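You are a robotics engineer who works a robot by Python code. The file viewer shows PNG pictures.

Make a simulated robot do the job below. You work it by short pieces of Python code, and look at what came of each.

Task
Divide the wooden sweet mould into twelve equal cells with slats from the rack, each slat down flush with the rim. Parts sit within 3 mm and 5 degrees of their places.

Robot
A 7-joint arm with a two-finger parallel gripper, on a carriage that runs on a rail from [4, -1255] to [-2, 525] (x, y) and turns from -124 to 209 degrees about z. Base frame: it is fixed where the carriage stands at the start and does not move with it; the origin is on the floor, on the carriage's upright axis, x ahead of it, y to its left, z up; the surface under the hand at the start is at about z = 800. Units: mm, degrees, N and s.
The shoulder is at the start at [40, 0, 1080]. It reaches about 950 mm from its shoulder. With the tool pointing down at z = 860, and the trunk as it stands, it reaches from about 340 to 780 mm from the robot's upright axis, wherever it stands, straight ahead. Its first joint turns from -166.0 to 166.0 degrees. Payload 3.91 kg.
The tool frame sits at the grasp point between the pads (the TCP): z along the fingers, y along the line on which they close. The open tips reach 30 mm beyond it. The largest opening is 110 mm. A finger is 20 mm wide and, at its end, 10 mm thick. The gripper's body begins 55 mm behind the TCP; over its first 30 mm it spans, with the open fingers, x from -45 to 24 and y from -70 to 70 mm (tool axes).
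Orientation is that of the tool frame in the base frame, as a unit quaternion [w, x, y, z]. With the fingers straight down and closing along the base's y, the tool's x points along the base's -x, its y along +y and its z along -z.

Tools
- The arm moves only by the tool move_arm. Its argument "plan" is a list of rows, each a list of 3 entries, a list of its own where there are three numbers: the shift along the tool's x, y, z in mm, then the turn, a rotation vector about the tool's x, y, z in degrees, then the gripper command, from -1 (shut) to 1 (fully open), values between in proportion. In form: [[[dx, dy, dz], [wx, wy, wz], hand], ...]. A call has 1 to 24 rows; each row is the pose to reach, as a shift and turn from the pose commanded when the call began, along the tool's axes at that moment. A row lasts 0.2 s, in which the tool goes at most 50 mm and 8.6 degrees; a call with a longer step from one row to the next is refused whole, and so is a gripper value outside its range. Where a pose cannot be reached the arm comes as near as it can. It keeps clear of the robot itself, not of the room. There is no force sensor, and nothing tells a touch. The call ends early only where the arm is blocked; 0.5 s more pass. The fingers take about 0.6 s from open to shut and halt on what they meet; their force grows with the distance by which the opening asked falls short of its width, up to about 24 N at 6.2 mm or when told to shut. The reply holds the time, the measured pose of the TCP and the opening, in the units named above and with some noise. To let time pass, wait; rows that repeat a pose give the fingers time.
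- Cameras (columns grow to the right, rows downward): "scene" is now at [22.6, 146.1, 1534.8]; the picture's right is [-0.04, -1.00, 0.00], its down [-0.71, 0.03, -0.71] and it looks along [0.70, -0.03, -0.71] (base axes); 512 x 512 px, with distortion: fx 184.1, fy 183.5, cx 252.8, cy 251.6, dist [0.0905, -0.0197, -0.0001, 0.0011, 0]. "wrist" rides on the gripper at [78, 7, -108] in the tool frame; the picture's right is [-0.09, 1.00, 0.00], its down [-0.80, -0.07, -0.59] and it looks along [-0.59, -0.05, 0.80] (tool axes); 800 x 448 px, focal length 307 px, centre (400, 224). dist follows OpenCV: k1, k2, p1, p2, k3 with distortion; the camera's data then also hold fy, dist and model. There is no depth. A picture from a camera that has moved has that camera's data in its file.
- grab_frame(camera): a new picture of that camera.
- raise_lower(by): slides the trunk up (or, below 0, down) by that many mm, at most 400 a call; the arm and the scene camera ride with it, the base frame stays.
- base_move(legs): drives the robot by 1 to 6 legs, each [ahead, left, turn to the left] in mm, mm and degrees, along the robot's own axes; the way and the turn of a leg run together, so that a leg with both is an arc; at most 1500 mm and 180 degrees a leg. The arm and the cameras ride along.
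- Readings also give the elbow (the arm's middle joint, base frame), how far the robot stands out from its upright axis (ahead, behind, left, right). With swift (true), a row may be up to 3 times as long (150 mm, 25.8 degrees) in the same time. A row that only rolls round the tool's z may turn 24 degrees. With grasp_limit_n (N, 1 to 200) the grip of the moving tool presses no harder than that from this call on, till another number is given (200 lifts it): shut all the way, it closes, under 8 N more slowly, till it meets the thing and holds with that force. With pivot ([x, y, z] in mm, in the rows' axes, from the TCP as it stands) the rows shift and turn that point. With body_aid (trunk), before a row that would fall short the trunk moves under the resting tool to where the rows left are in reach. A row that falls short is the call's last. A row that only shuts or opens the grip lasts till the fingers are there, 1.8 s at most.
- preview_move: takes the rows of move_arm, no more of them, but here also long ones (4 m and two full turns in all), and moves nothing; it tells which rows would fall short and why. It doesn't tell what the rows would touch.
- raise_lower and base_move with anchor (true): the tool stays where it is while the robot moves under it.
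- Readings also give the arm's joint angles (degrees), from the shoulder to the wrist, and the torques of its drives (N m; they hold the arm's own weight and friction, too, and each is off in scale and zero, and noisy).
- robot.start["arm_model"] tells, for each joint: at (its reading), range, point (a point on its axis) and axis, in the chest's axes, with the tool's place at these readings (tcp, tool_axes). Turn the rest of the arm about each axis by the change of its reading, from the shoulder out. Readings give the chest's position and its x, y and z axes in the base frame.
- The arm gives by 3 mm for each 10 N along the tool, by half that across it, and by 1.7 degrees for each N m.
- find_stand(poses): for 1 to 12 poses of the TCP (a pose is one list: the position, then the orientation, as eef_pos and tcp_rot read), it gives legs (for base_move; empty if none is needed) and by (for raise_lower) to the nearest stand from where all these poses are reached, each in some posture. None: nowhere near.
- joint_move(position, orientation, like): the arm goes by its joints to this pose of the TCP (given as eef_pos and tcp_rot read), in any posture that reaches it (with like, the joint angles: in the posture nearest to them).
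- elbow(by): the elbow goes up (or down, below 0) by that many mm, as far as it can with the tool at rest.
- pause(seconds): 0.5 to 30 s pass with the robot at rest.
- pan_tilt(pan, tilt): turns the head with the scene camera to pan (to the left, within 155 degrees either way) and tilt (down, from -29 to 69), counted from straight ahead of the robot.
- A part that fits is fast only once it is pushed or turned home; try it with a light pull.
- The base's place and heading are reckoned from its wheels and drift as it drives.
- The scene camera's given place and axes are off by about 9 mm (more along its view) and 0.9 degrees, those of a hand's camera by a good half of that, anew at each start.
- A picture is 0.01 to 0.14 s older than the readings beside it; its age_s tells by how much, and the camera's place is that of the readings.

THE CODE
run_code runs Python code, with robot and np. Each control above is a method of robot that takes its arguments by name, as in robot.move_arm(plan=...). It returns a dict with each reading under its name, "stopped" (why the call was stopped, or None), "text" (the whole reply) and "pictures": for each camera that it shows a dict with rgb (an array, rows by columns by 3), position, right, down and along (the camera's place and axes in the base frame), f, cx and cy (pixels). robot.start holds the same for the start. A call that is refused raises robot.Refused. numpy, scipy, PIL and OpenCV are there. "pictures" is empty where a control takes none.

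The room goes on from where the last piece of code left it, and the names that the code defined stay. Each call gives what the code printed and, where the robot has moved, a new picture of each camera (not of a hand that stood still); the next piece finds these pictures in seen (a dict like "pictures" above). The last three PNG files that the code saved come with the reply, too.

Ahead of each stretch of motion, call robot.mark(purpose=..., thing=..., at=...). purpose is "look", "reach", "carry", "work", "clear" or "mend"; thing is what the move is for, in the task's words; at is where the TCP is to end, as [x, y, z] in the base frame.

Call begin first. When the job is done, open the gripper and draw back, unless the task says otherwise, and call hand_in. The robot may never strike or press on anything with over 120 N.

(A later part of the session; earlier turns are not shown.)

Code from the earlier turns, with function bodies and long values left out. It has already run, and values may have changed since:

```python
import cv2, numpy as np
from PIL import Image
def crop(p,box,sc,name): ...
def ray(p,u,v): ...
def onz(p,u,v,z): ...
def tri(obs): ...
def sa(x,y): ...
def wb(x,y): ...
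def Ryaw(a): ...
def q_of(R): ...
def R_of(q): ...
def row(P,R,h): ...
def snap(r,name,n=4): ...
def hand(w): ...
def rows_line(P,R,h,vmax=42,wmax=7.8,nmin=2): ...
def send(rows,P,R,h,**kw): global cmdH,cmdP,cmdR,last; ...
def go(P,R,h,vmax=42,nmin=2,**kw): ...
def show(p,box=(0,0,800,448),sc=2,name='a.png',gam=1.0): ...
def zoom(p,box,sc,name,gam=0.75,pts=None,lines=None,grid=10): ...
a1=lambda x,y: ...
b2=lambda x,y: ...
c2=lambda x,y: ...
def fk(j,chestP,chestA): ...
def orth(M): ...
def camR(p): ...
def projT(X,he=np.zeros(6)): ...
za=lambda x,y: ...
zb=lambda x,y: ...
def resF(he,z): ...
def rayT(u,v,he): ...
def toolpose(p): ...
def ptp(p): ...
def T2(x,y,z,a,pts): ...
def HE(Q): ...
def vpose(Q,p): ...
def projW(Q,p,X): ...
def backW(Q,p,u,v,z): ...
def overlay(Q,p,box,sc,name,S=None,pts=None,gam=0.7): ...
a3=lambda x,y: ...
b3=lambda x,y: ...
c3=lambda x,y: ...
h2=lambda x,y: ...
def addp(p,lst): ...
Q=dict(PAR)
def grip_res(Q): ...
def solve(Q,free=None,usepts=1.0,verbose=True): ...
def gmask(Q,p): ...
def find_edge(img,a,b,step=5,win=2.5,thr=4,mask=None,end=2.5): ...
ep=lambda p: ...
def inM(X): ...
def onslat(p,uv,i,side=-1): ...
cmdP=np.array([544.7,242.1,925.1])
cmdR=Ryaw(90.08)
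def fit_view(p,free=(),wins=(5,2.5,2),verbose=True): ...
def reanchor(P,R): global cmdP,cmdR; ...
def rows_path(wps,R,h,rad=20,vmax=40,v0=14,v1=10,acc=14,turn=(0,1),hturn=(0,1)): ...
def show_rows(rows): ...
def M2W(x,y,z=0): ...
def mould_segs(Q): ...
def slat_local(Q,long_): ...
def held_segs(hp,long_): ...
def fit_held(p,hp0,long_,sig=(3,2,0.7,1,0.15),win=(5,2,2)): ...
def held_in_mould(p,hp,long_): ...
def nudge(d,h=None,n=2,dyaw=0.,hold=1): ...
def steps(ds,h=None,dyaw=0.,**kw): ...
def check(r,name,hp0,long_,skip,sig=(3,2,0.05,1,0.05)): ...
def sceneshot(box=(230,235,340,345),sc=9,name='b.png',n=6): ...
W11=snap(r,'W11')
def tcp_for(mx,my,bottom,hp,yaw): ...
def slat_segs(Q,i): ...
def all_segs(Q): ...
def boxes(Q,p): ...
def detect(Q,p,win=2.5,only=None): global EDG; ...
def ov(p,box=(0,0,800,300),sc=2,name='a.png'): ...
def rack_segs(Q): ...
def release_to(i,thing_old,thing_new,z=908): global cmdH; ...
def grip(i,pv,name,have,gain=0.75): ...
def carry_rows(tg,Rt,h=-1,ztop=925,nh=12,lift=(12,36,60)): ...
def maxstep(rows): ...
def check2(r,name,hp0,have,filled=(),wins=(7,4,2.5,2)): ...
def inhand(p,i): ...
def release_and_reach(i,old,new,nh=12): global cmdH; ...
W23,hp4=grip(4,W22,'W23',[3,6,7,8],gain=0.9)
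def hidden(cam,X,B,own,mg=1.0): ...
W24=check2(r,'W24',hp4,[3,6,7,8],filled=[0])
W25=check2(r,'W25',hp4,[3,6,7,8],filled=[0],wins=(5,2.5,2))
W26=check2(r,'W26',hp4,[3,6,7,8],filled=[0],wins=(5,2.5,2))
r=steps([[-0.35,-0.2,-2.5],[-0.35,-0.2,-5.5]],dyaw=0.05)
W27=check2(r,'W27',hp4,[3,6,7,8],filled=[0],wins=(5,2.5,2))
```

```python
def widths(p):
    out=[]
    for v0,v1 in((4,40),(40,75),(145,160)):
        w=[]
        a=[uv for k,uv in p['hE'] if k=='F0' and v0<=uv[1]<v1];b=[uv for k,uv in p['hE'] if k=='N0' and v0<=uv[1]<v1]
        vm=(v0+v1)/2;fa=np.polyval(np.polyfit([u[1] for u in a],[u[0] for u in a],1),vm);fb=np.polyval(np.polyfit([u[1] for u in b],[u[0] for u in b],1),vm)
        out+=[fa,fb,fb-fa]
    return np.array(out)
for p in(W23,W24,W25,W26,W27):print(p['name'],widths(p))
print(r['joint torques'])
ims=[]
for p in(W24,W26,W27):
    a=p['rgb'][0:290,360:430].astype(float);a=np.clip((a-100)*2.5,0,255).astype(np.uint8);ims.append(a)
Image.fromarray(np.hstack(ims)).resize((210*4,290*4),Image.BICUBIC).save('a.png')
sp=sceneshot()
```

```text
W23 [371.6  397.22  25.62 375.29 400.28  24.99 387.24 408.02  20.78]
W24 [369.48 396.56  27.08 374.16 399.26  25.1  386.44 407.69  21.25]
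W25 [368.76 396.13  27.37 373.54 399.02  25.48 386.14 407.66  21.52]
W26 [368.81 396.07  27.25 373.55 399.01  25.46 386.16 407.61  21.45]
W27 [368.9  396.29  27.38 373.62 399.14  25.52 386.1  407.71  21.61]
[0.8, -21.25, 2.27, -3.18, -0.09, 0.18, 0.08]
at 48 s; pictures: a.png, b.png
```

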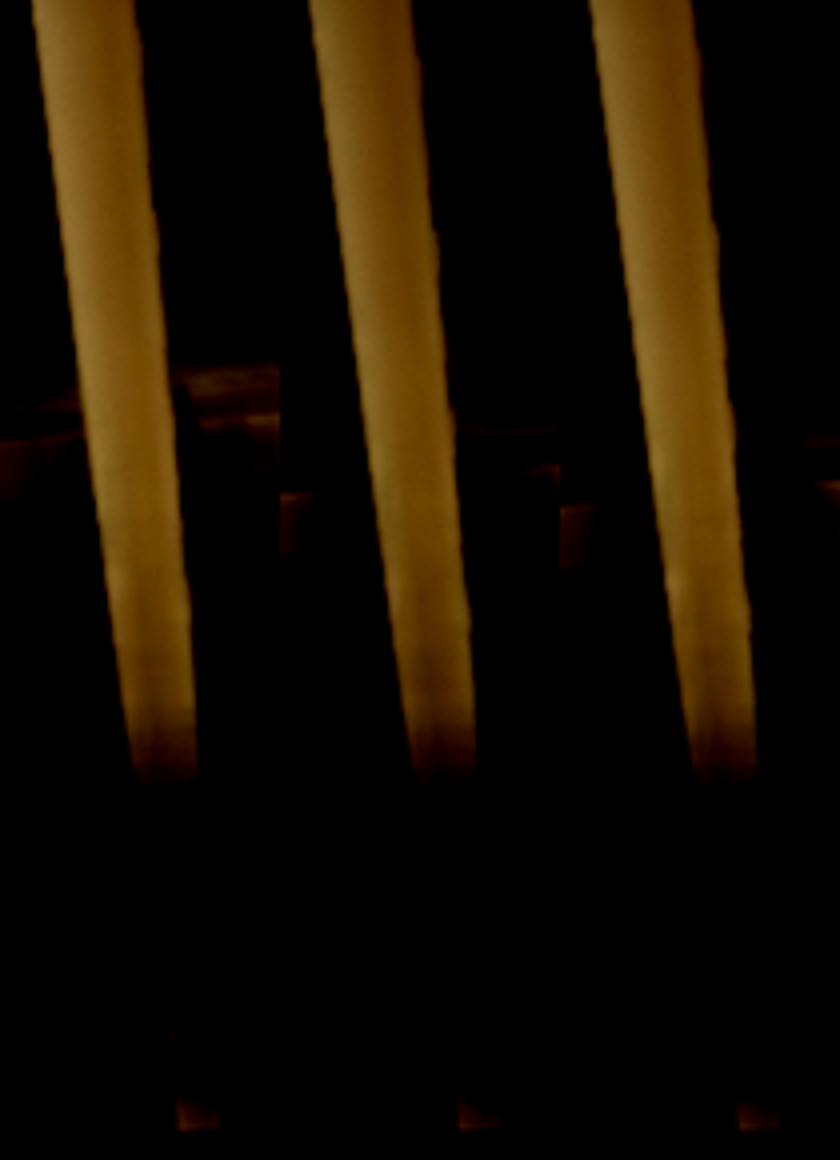

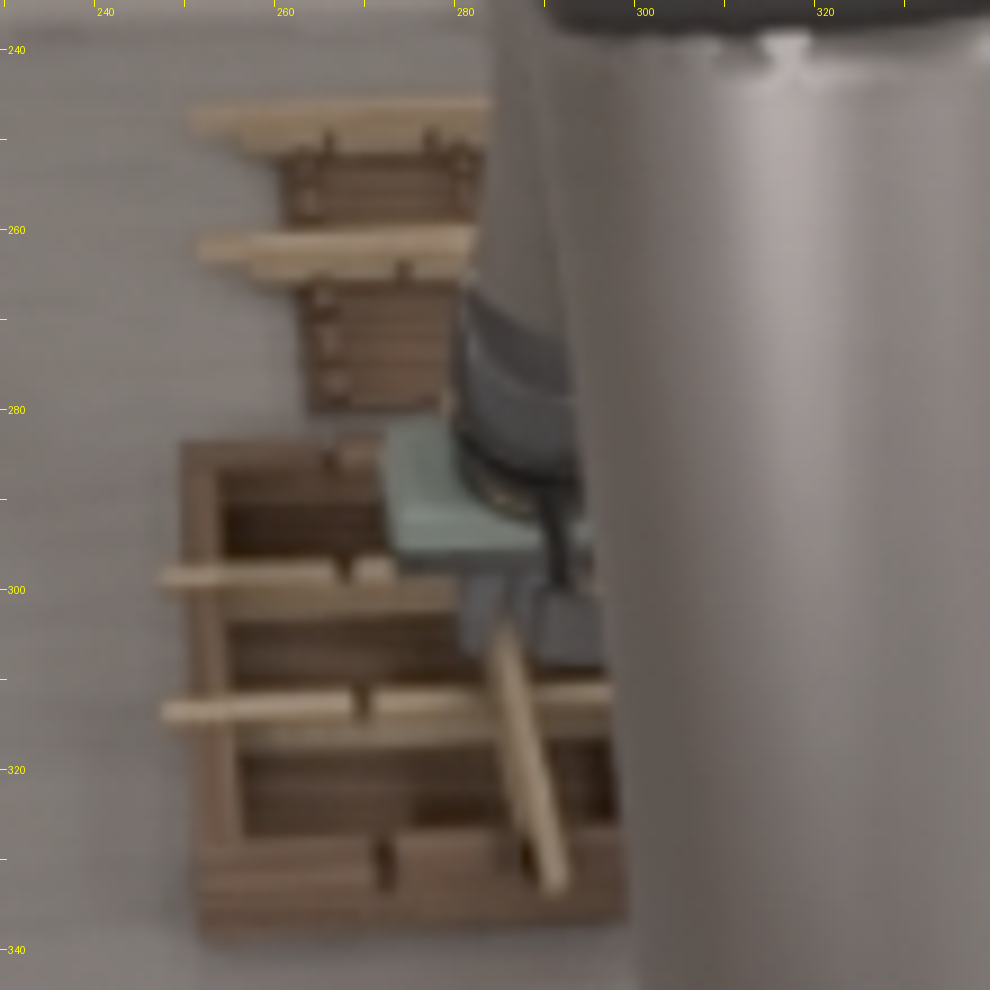

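```python
r=steps([[-0.15,0.4,-3],[-0.15,0.4,-8],[-0.15,0.4,-13],[-0.15,0.4,-18],[-0.15,0.4,-20.4]],dyaw=-0.2)
W28=check2(r,'W28',hp4,[3,6,7,8],filled=[0,1],wins=(5,2.5,2));print(widths(W28),r['joint torques'])
```

```text
t 49.8 stopped None cmd [400.2 197.  867. ] meas-cmd [ 0.3 -1.4 -0.6] rot [ 0.   -0.46  0.22] w 7.5 chest [-0.1, 200.8, 1079.6] j [-14.1, 28.2, -16.2, 133.9, 22.8, 19.9, -22.4]
W28 n 326 corr [ 1.25  0.44  0.37  0.    0.03 -0.05] pose [400.87 196.25 867.34] [ 0.35 -0.38 -0.07] pose-cmd [ 0.63 -0.73  0.31] [-0.07 -0.38  0.23]
held W28 [-1.63 -0.16  7.33  0.04 -0.16] n 106 rms 0.6721198616479309
[[-88.58  -0.3  -37.32]
 [  0.72  -0.24 -36.47]
 [ 90.02  -0.17 -35.63]
 [  0.38  -0.19  -0.48]]
[368.68 396.26  27.59 373.42 399.35  25.92 386.01 407.08  21.07] [1.01, -20.66, 2.53, -2.78, -0.06, 0.16, -0.03]
at 50 s; pictures: scene, wrist, a.png
```

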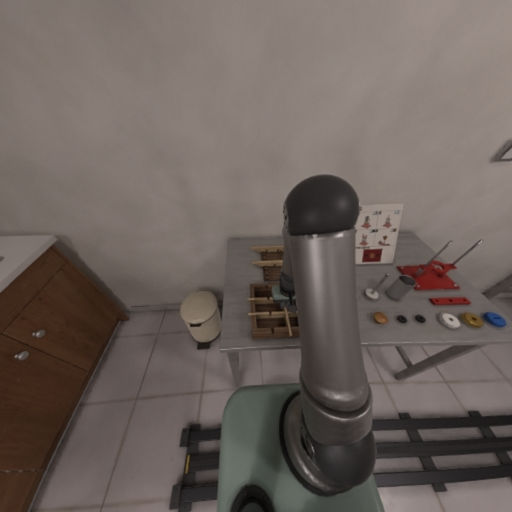

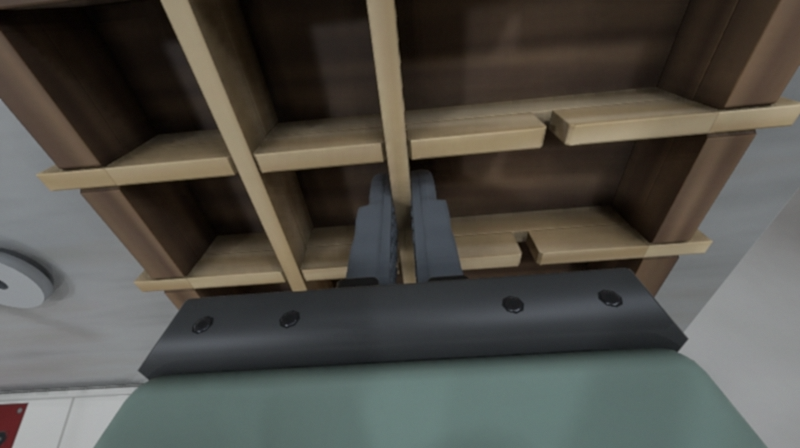

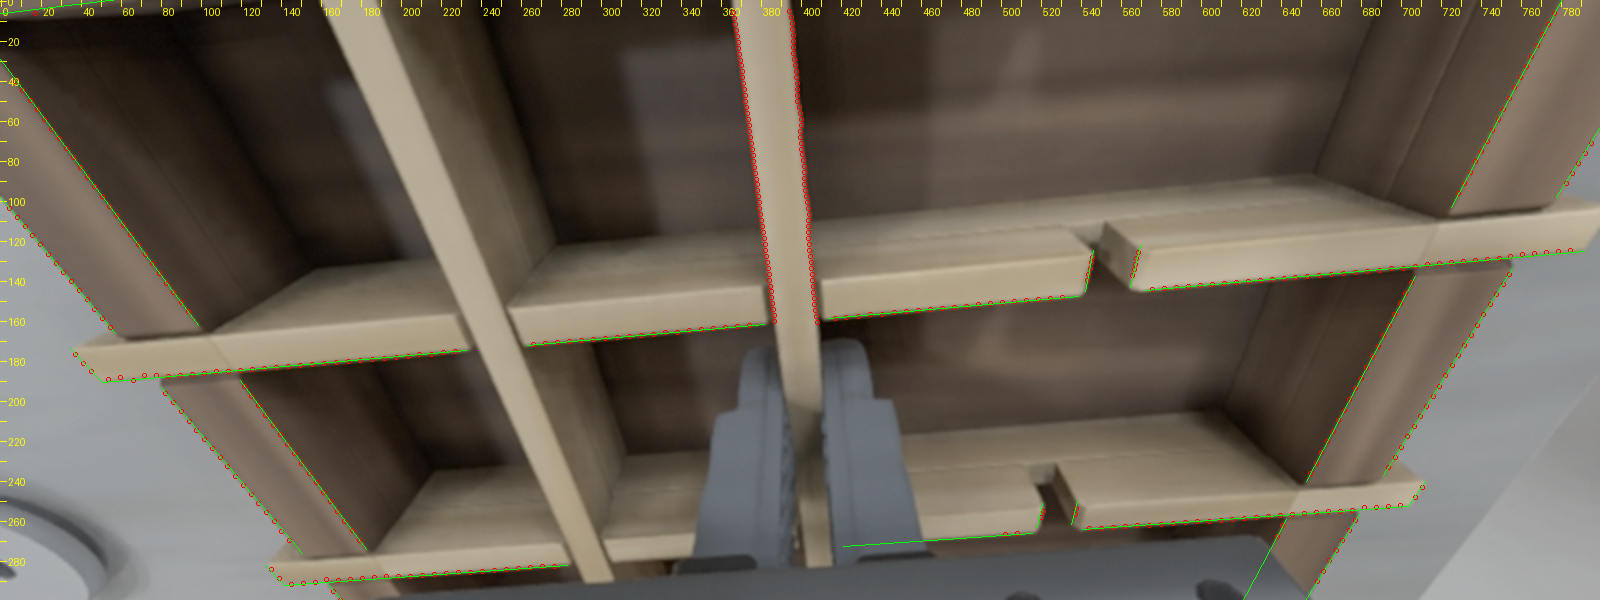

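```python
reanchor(cmdP+[0.3,-0.4,0.1],Ryaw(0.2))
g=np.array([Q['s6x'],Q['s6y'],Q['s6z']+8]);Rt=Ryaw(90+Q['s6a'])
rows=carry_rows(g+[0,0,31],Rt,h=hand(20),ztop=912,nh=12,lift=(13,36));print(maxstep(rows))
print(robot.preview_move(plan=rows+[row(g,Rt,-1),row(g+[0,0,62],Rt,-1),row(g+[5,0,0],Rt,-1),row(g+[5,0,62],Rt,-1)])['text'])
```

```text
(np.float64(35.04351145183983), np.float64(8.147752654564485))
every row is in reach
at 50 s; pictures: scene, wrist
```

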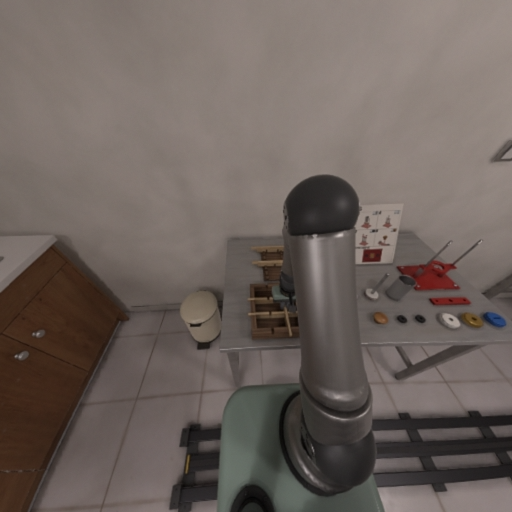

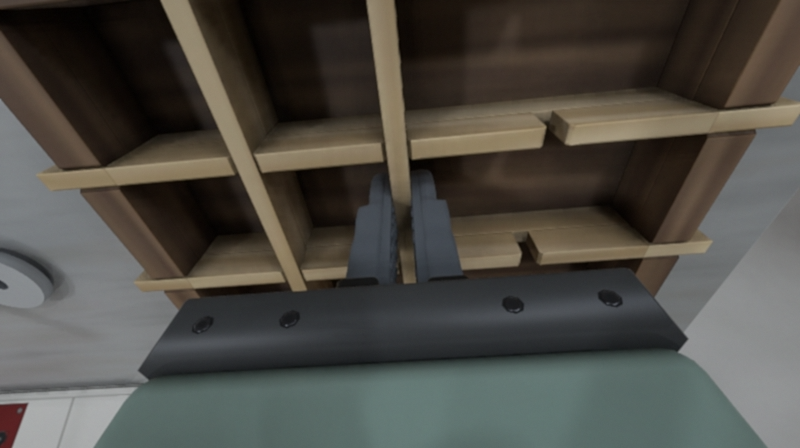

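```python
e=[backW(Q,W11,*uv,800) for uv in[(80,0),(250,293)]];print(e)
assert min(x[0] for x in e)>767+70+20
rows,tg,Rt=release_and_reach(6,'second short slat','third short slat')
r=send(rows,tg,Rt,hand(20))
W29=snap(r,'W29');W29['have']=[3,6];W29['omit']=['m'];fit_view(W29,wins=(7,4,2.5,2));ov(W29)
```

```text
[array([884.34, 106.66, 800.  ]), array([883.81, 325.86, 800.  ])]
t 50.4 stopped None cmd [400.5 196.6 867.1] meas-cmd [ 0.2 -0.6 -2.3] rot [-0.11  0.11 -0.31] w 20.4 chest [0.1, 200.8, 1079.6] j [-14.2, 28.6, -16.4, 133.6, 22.9, 20.4, -22.0]
(np.float64(35.04351145183983), np.float64(8.147752654564485))
t 53.9 stopped None cmd [767.3 198.  882.9] meas-cmd [-0.9 -2.3  0.3] rot [-0.    0.16 -0.15] w 20.4 chest [-0.0, 200.8, 1079.9] j [0.6, 71.9, 1.5, 36.1, -1.4, 72.3, -89.9]
W29 n 363 corr [ 0.73  1.34 -2.35 -0.04  0.01 -0.  ] pose [765.89 197.65 881.82] [90.1   0.28 -0.04] pose-cmd [-1.37 -0.37 -1.12] [-0.04  0.28 -0.14]
at 54 s; pictures: scene, wrist, a.png
```

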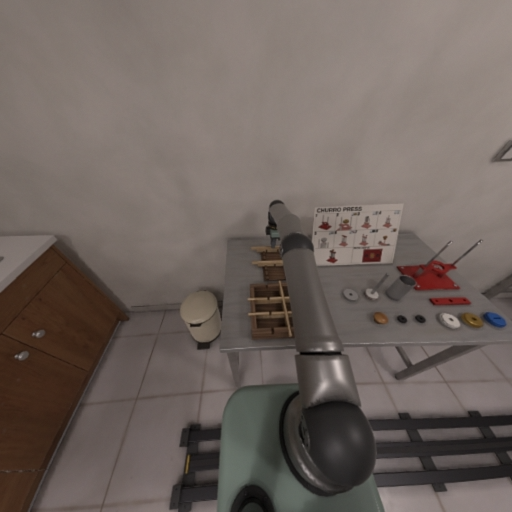

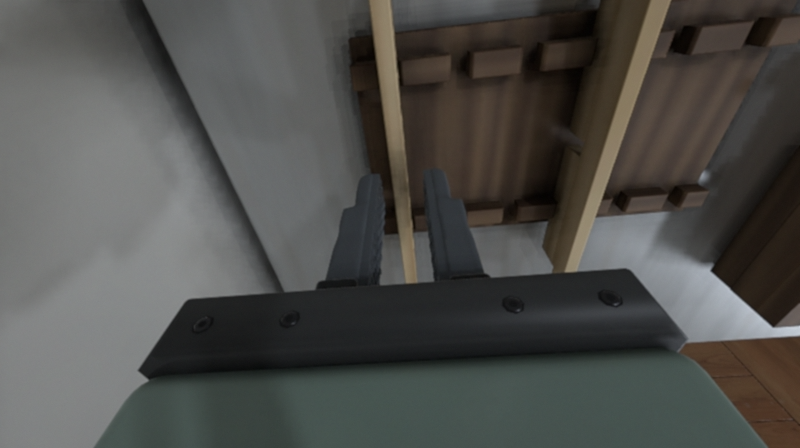

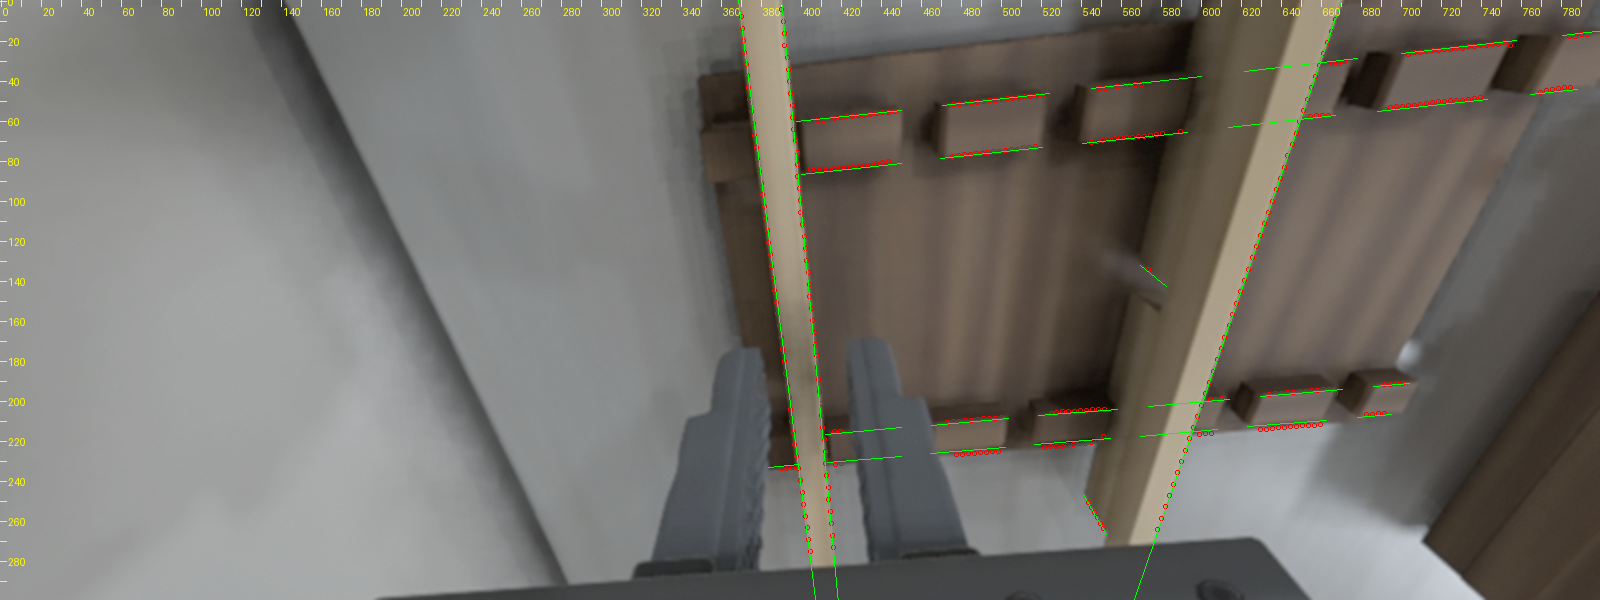

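```python
W30,hp6=grip(6,W29,'W30',[3],gain=0.8)
```

```text
[  1.09   0.37 -29.88] 0.1360722859516983
t 55.3 stopped None cmd [768.3 198.4 853.1] meas-cmd [-1.4  0.  -1.4] rot [-0.    0.16  0.2 ] w 7.4 chest [0.1, 200.8, 1079.9] j [0.5, 75.1, 1.6, 34.4, -1.5, 70.6, -90.3]
W30 n 203 corr [ 0.79  0.57 -0.27 -0.05 -0.02  0.01] pose [768.18 198.61 851.74] [90.59  0.14  0.04] pose-cmd [-0.16  0.23 -1.32] [0.04 0.14 0.22]
in hand [0.59 0.92 7.8 ] pitch 0.043237264318274383
held W30 [0.59 0.05 7.8  0.13 0.04] n 106 rms 0.417481753327828
at 55 s; pictures: scene, wrist, a.png
```

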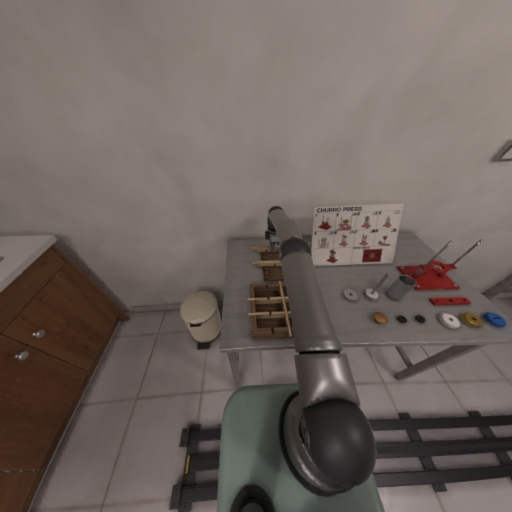

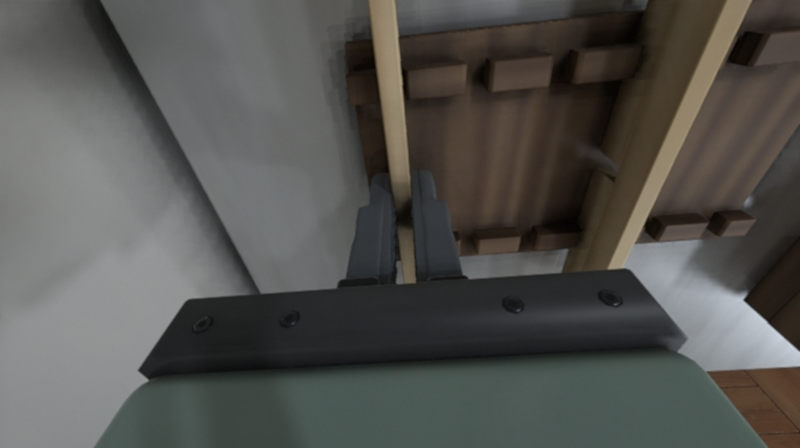

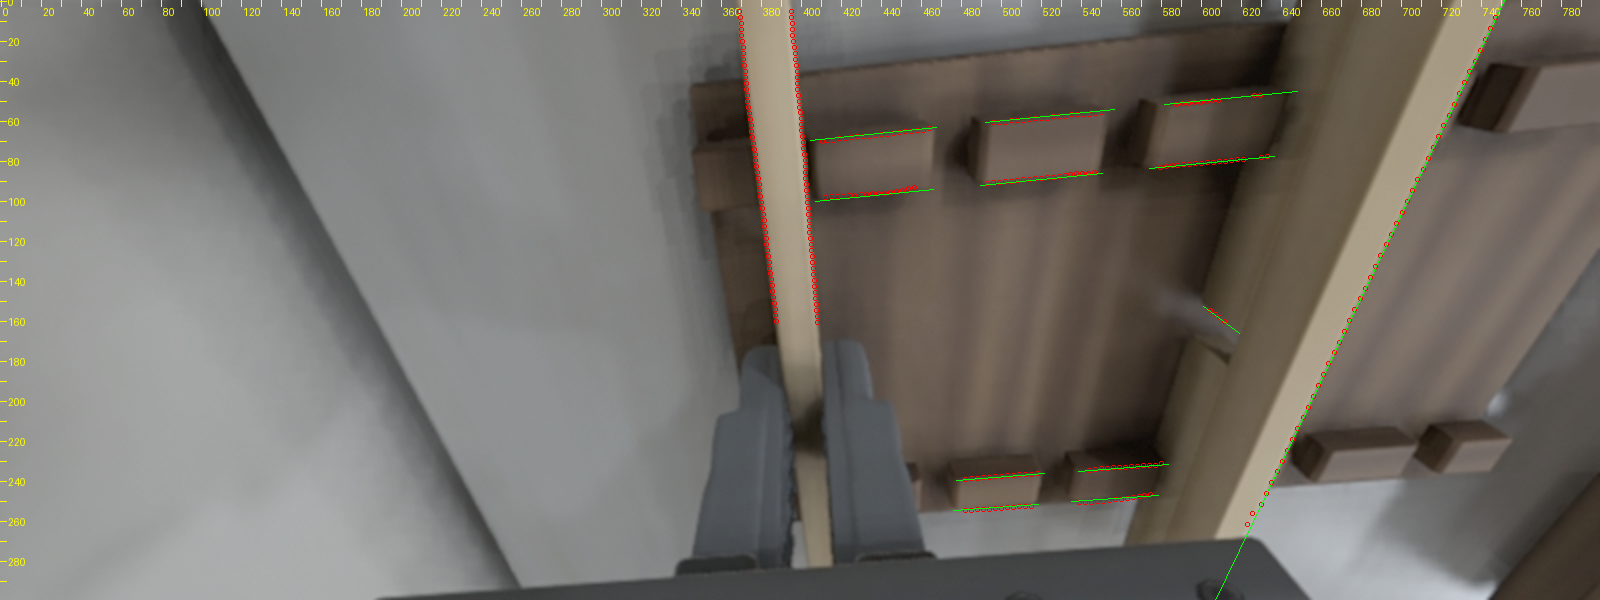

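```python
hp6[3]=0;hp6[1]=0.1
reanchor(cmdP+[-0.6,0.0,-0.9],Ryaw(90.4))
tg,Rt=tcp_for(0.1,Q['py']-0.2,5,hp6,0);print(tg)
rows=carry_rows(tg,Rt,nh=12);print(maxstep(rows))
robot.mark(purpose='carry',thing='third short slat',at=[float(x) for x in tg-[0,0,41]])
r=send(rows,tg,Rt,-1)
W31=check2(r,'W31',hp6,[3,7,8],filled=[0,1])
```

```text
[402.57 258.15 909.29]
(np.float64(34.60641087127754), np.float64(8.156483432640215))
t 58.9 stopped None cmd [402.6 258.2 909.3] meas-cmd [ 0.5  0.  -1.8] rot [-0.11 -0.    0.07] w 7.4 chest [-0.2, 199.8, 1079.1] j [-26.1, 22.6, -19.0, 132.0, 15.8, 27.3, -6.1]
W31 n 276 corr [-0.6   0.39 -0.44 -0.02 -0.02  0.02] pose [404.58 257.94 908.96] [ 0.27 -0.1   0.04] pose-cmd [ 2.01 -0.21 -0.33] [ 0.04 -0.1   0.  ]
held W31 [0.59 0.01 7.8  0.01 0.04] n 106 rms 0.45242653488912266
[[-87.14  61.7    4.58]
 [  2.16  61.68   4.67]
 [ 91.46  61.67   4.76]
 [  2.12  61.66  40.67]]
at 59 s; pictures: scene, wrist, a.png
```

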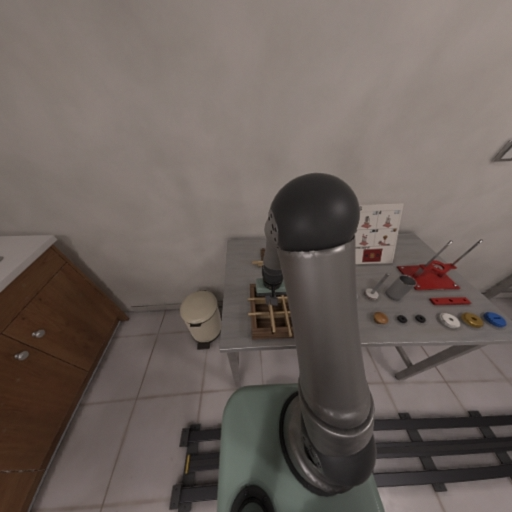

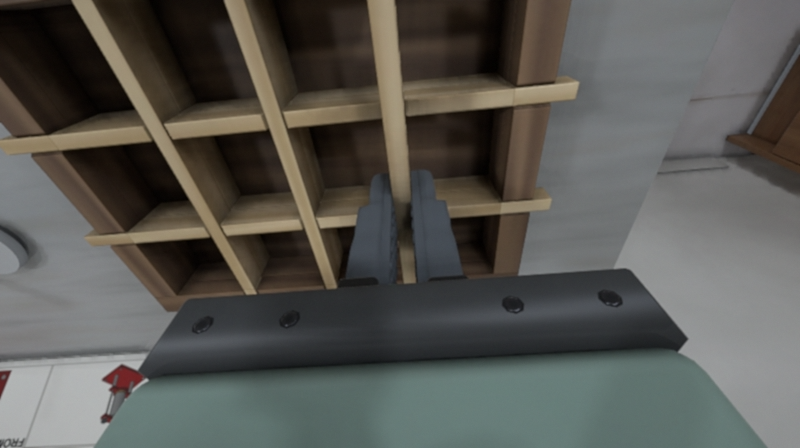

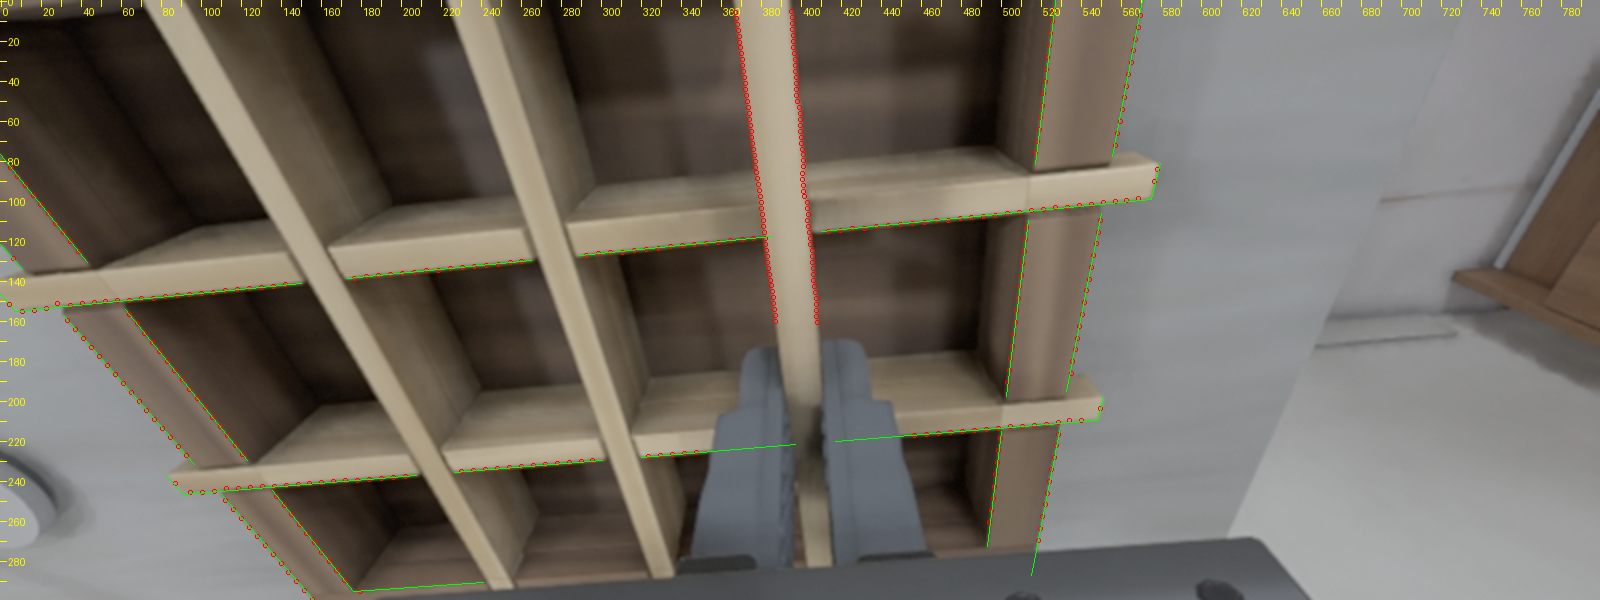

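```python
r=steps([[-0.9,0.5,-3],[-0.9,0.5,-9],[-0.9,0.5,-14.7]])
W32=check2(r,'W32',hp6,[3,7,8],filled=[0,1],wins=(5,2.5,2));print(widths(W31),widths(W32))
```

```text
t 59.8 stopped None cmd [401.7 258.7 894.6] meas-cmd [ 0.1  0.2 -1.1] rot [ 0.11 -0.11  0.07] w 7.4 chest [-0.4, 199.8, 1079.1] j [-24.8, 24.5, -17.5, 132.5, 17.3, 24.8, -7.5]
W32 n 275 corr [ 0.65  0.52 -0.37 -0.02  0.   -0.13] pose [403.08 258.   894.32] [ 0.34 -0.15  0.05] pose-cmd [ 1.41 -0.66 -0.27] [ 0.05 -0.15  0.06]
held W32 [ 0.59 -0.    7.8  -0.01  0.04] n 106 rms 0.42502074924965155
[[-88.6   61.64 -10.13]
 [  0.7   61.75  -9.97]
 [ 90.    61.86  -9.81]
 [  0.63  61.72  26.03]]
[369.57 396.44  26.87 374.17 399.19  25.02 386.5  407.64  21.14] [369.47 396.35  26.88 374.03 399.16  25.13 386.4  407.78  21.37]
at 60 s; pictures: scene, wrist, a.png
```

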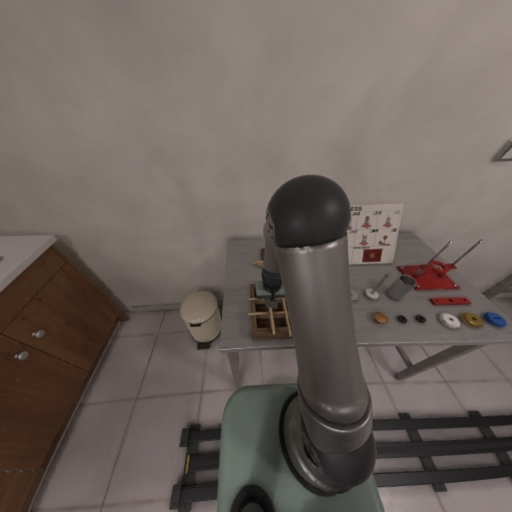

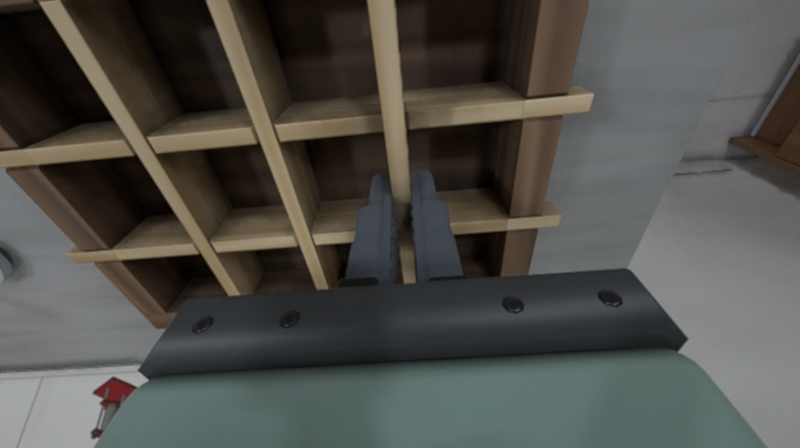

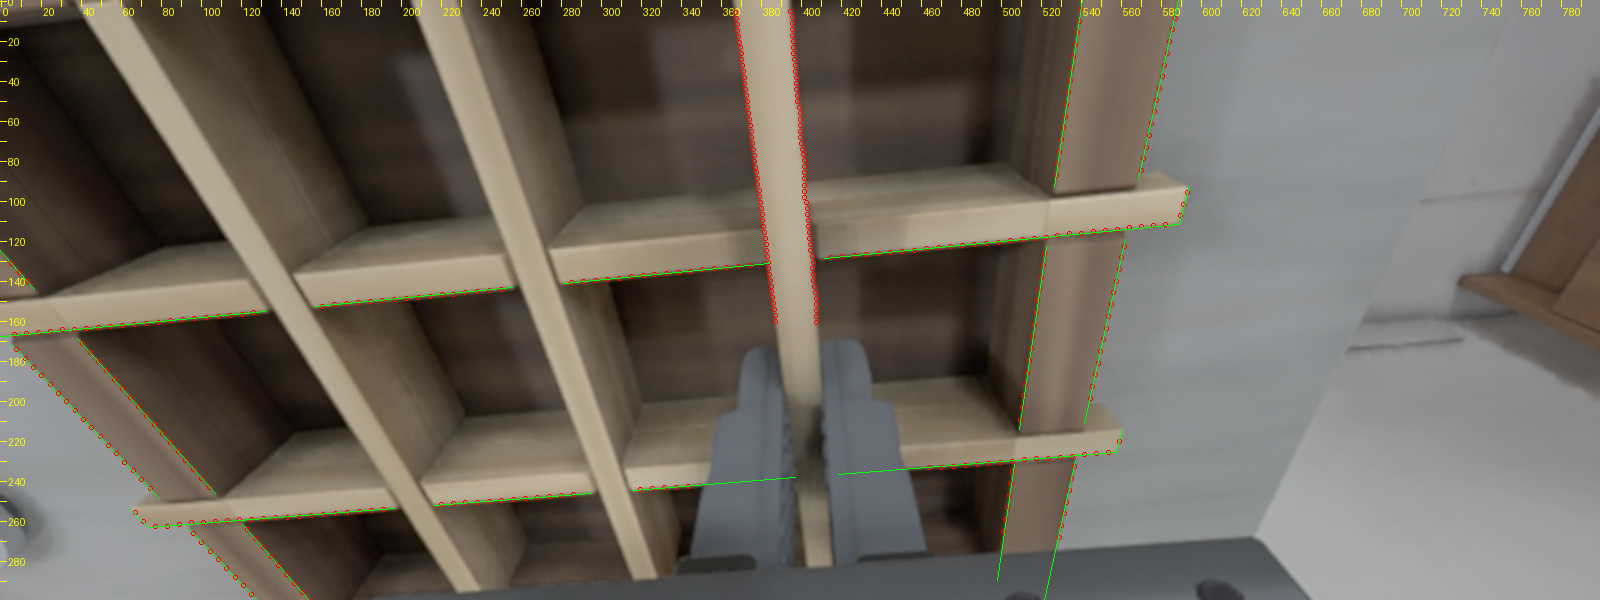

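```python
r=steps([[-0.4,0.35,-2.5],[-0.4,0.35,-6.8]])
W33=check2(r,'W33',hp6,[3,7,8],filled=[0,1],wins=(5,2.5,2));print(widths(W33),r['joint torques'])
```

```text
t 60.6 stopped None cmd [401.3 259.  887.8] meas-cmd [ 0.6 -0.5 -0.7] rot [ 0.11 -0.11  0.07] w 7.4 chest [-0.2, 199.8, 1079.1] j [-24.3, 25.4, -16.8, 132.6, 17.8, 24.0, -8.0]
W33 n 274 corr [ 0.83  1.3   0.1   0.07 -0.05 -0.03] pose [402.82 258.2  888.71] [ 0.39 -0.12 -0.02] pose-cmd [ 1.55 -0.8   0.92] [-0.02 -0.12  0.12]
held W33 [ 0.59 -0.01  7.8  -0.02  0.04] n 106 rms 0.38197125236764673
[[-88.89  61.67 -15.7 ]
 [  0.41  61.89 -15.58]
 [ 89.71  62.11 -15.46]
 [  0.36  61.9   20.42]]
[369.37 396.28  26.91 374.02 399.12  25.1  386.33 407.7   21.36] [1.08, -21.88, 2.09, -3.8, 0.0, 0.16, -0.01]
at 61 s; pictures: scene, wrist, a.png
```

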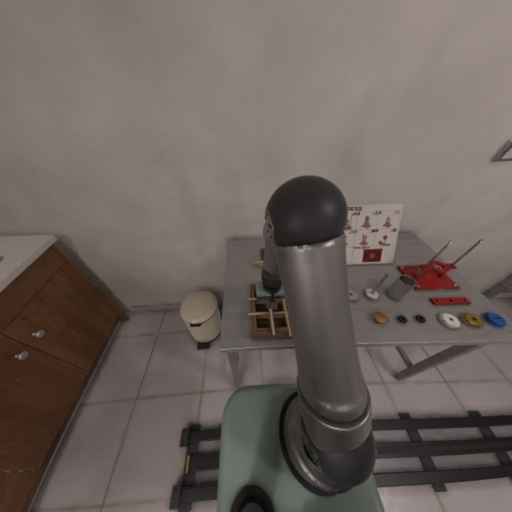

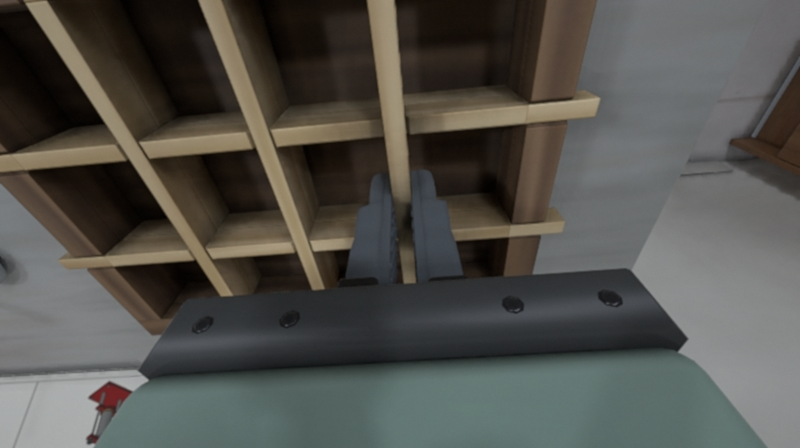

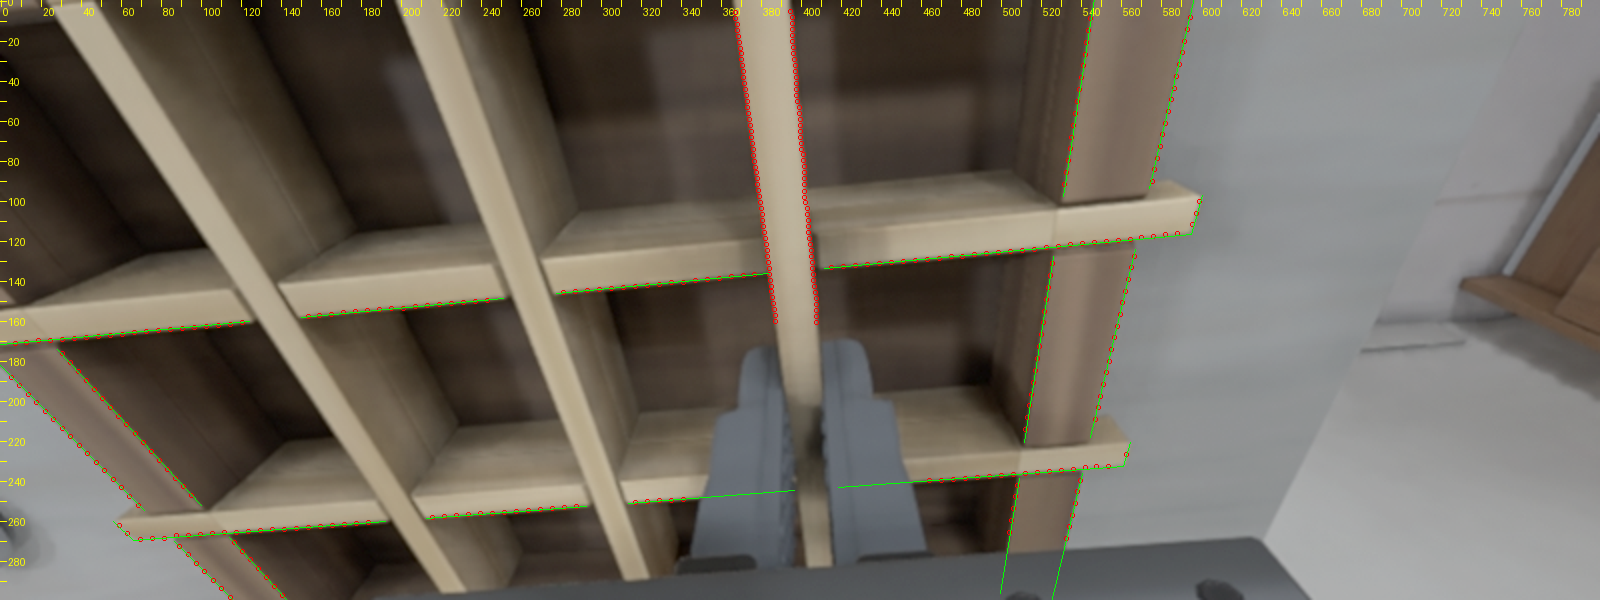

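```python
r=steps([[-0.15,0.2,-3],[-0.15,0.2,-8],[-0.15,0.2,-13],[-0.15,0.2,-18],[-0.15,0.2,-20.6]],dyaw=-0.08)
W34=check2(r,'W34',hp6,[3,7,8],filled=[0,1,2],wins=(5,2.5,2));print(widths(W34),r['joint torques'])
```

```text
t 61.8 stopped None cmd [401.1 259.2 867.2] meas-cmd [ 0.3 -0.3 -1. ] rot [0.11 0.   0.15] w 7.4 chest [-0.3, 199.8, 1079.2] j [-22.2, 28.4, -14.5, 132.6, 19.6, 20.8, -9.6]
W34 n 273 corr [ 0.01  0.24  1.13 -0.12 -0.09 -0.12] pose [402.84 258.23 868.37] [ 0.4  -0.13  0.02] pose-cmd [ 1.72 -0.98  1.17] [ 0.02 -0.13  0.21]
held W34 [ 0.59 -0.11  7.8   0.05  0.04] n 106 rms 0.3883077621019639
[[-88.86  61.72 -36.06]
 [  0.44  61.85 -35.93]
 [ 89.74  61.97 -35.79]
 [  0.39  61.84   0.07]]
[369.26 396.18  26.92 373.93 399.26  25.33 386.43 407.27  20.84] [0.14, -22.95, 2.31, -3.95, -0.15, 0.26, 0.07]
at 62 s; pictures: scene, wrist, a.png
```

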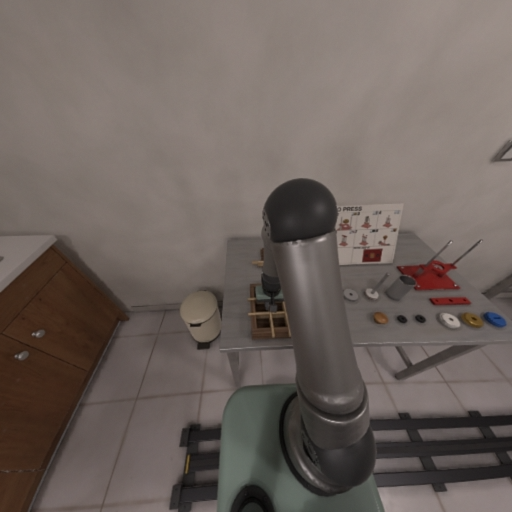

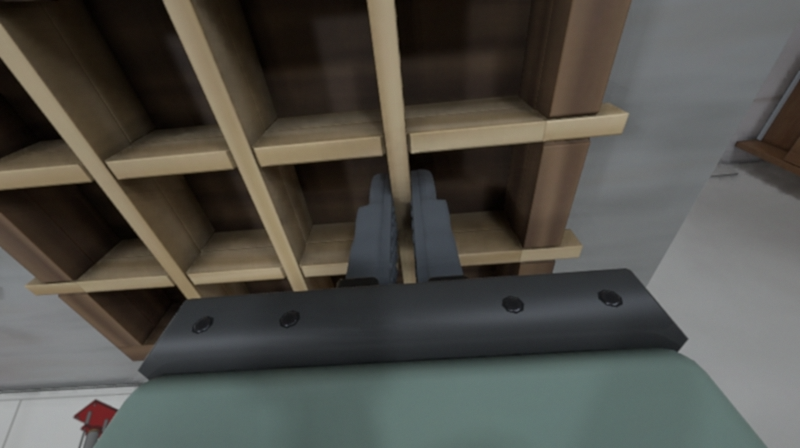

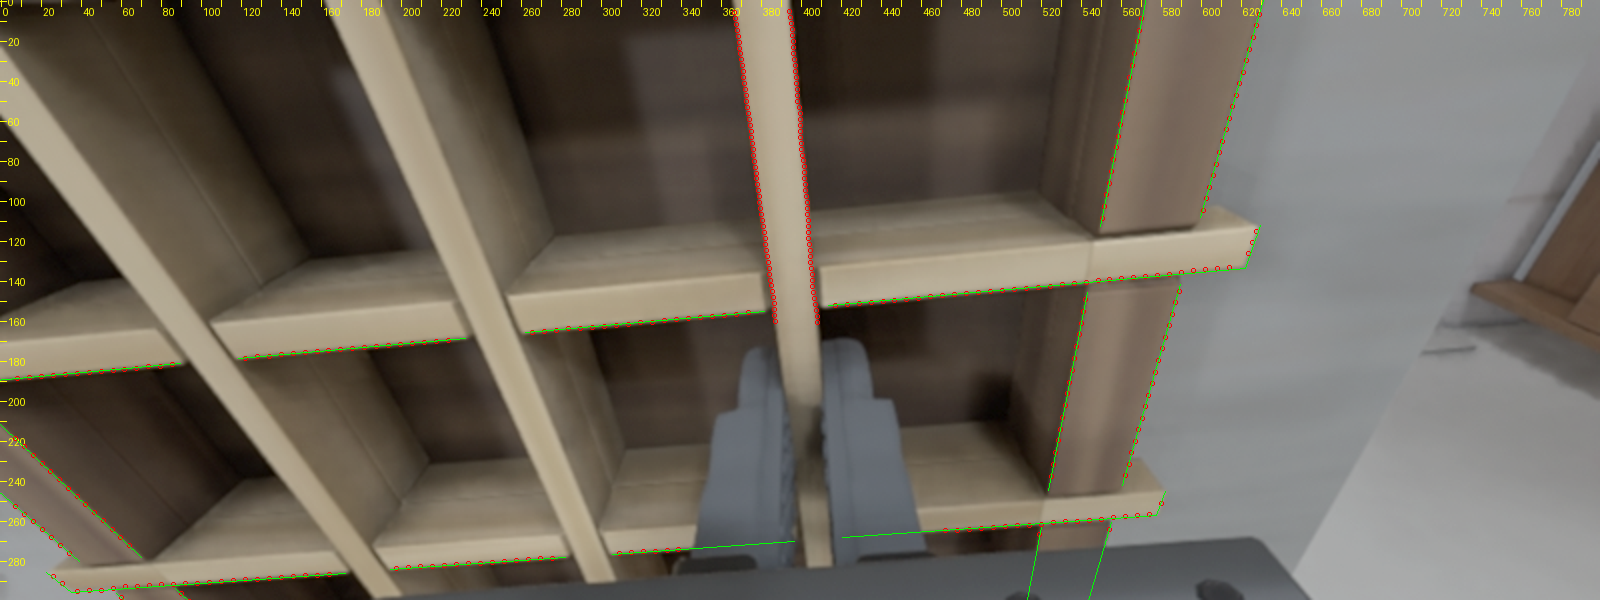

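```python
tg=np.array([362.,185.,1000.])
robot.mark(purpose='clear',thing='third short slat',at=[float(x) for x in tg])
first=[row(cmdP,cmdR,hand(20))];cmdH=hand(20)
rows=rows_path([[cmdP[0],cmdP[1],925],tg],cmdR,1.0,rad=18,v0=13,vmax=40,acc=14,v1=12,hturn=(0.25,1));show_rows(rows)
r=send(first+rows,tg,cmdR,1.0)
W35=snap(r,'W35');W35['have']=[3,7,8];W35['filled']=[0,1,2];fit_view(W35,wins=(7,4,2.5,2))
zoom(W35,(170,0,640,300),3,'a.png',gam=0.75)
sp=sceneshot()
```

```text
[401.1 259.2 880.2] 0.0 -0.64
[401.1 259.2 907.2] 0.0 -0.64
[396.1 249.6 934.5] 0.0 -0.31
[385.7 229.9 954.6] 0.0 0.11
[375.2 210.1 974.7] 0.0 0.54
[366.2 192.9 992. ] 0.0 0.87
[ 362.  185. 1000.] 0.0 1.0
t 64.1 stopped None cmd [ 362.  185. 1000.] meas-cmd [ 0.3 -1.5  0.1] rot [ 0.11 -0.23 -0.08] w 110.2 chest [-0.2, 199.9, 1079.4] j [-26.2, 4.3, -29.7, 136.2, 3.5, 39.9, -6.4]
W35 n 282 corr [ 0.25  0.58  0.03  0.05 -0.02 -0.08] pose [ 363.23  184.18 1000.52] [ 0.11 -0.16  0.07] pose-cmd [ 1.23 -0.82  0.52] [ 0.07 -0.16 -0.08]
at 64 s; pictures: scene, wrist, a.png, b.png
```

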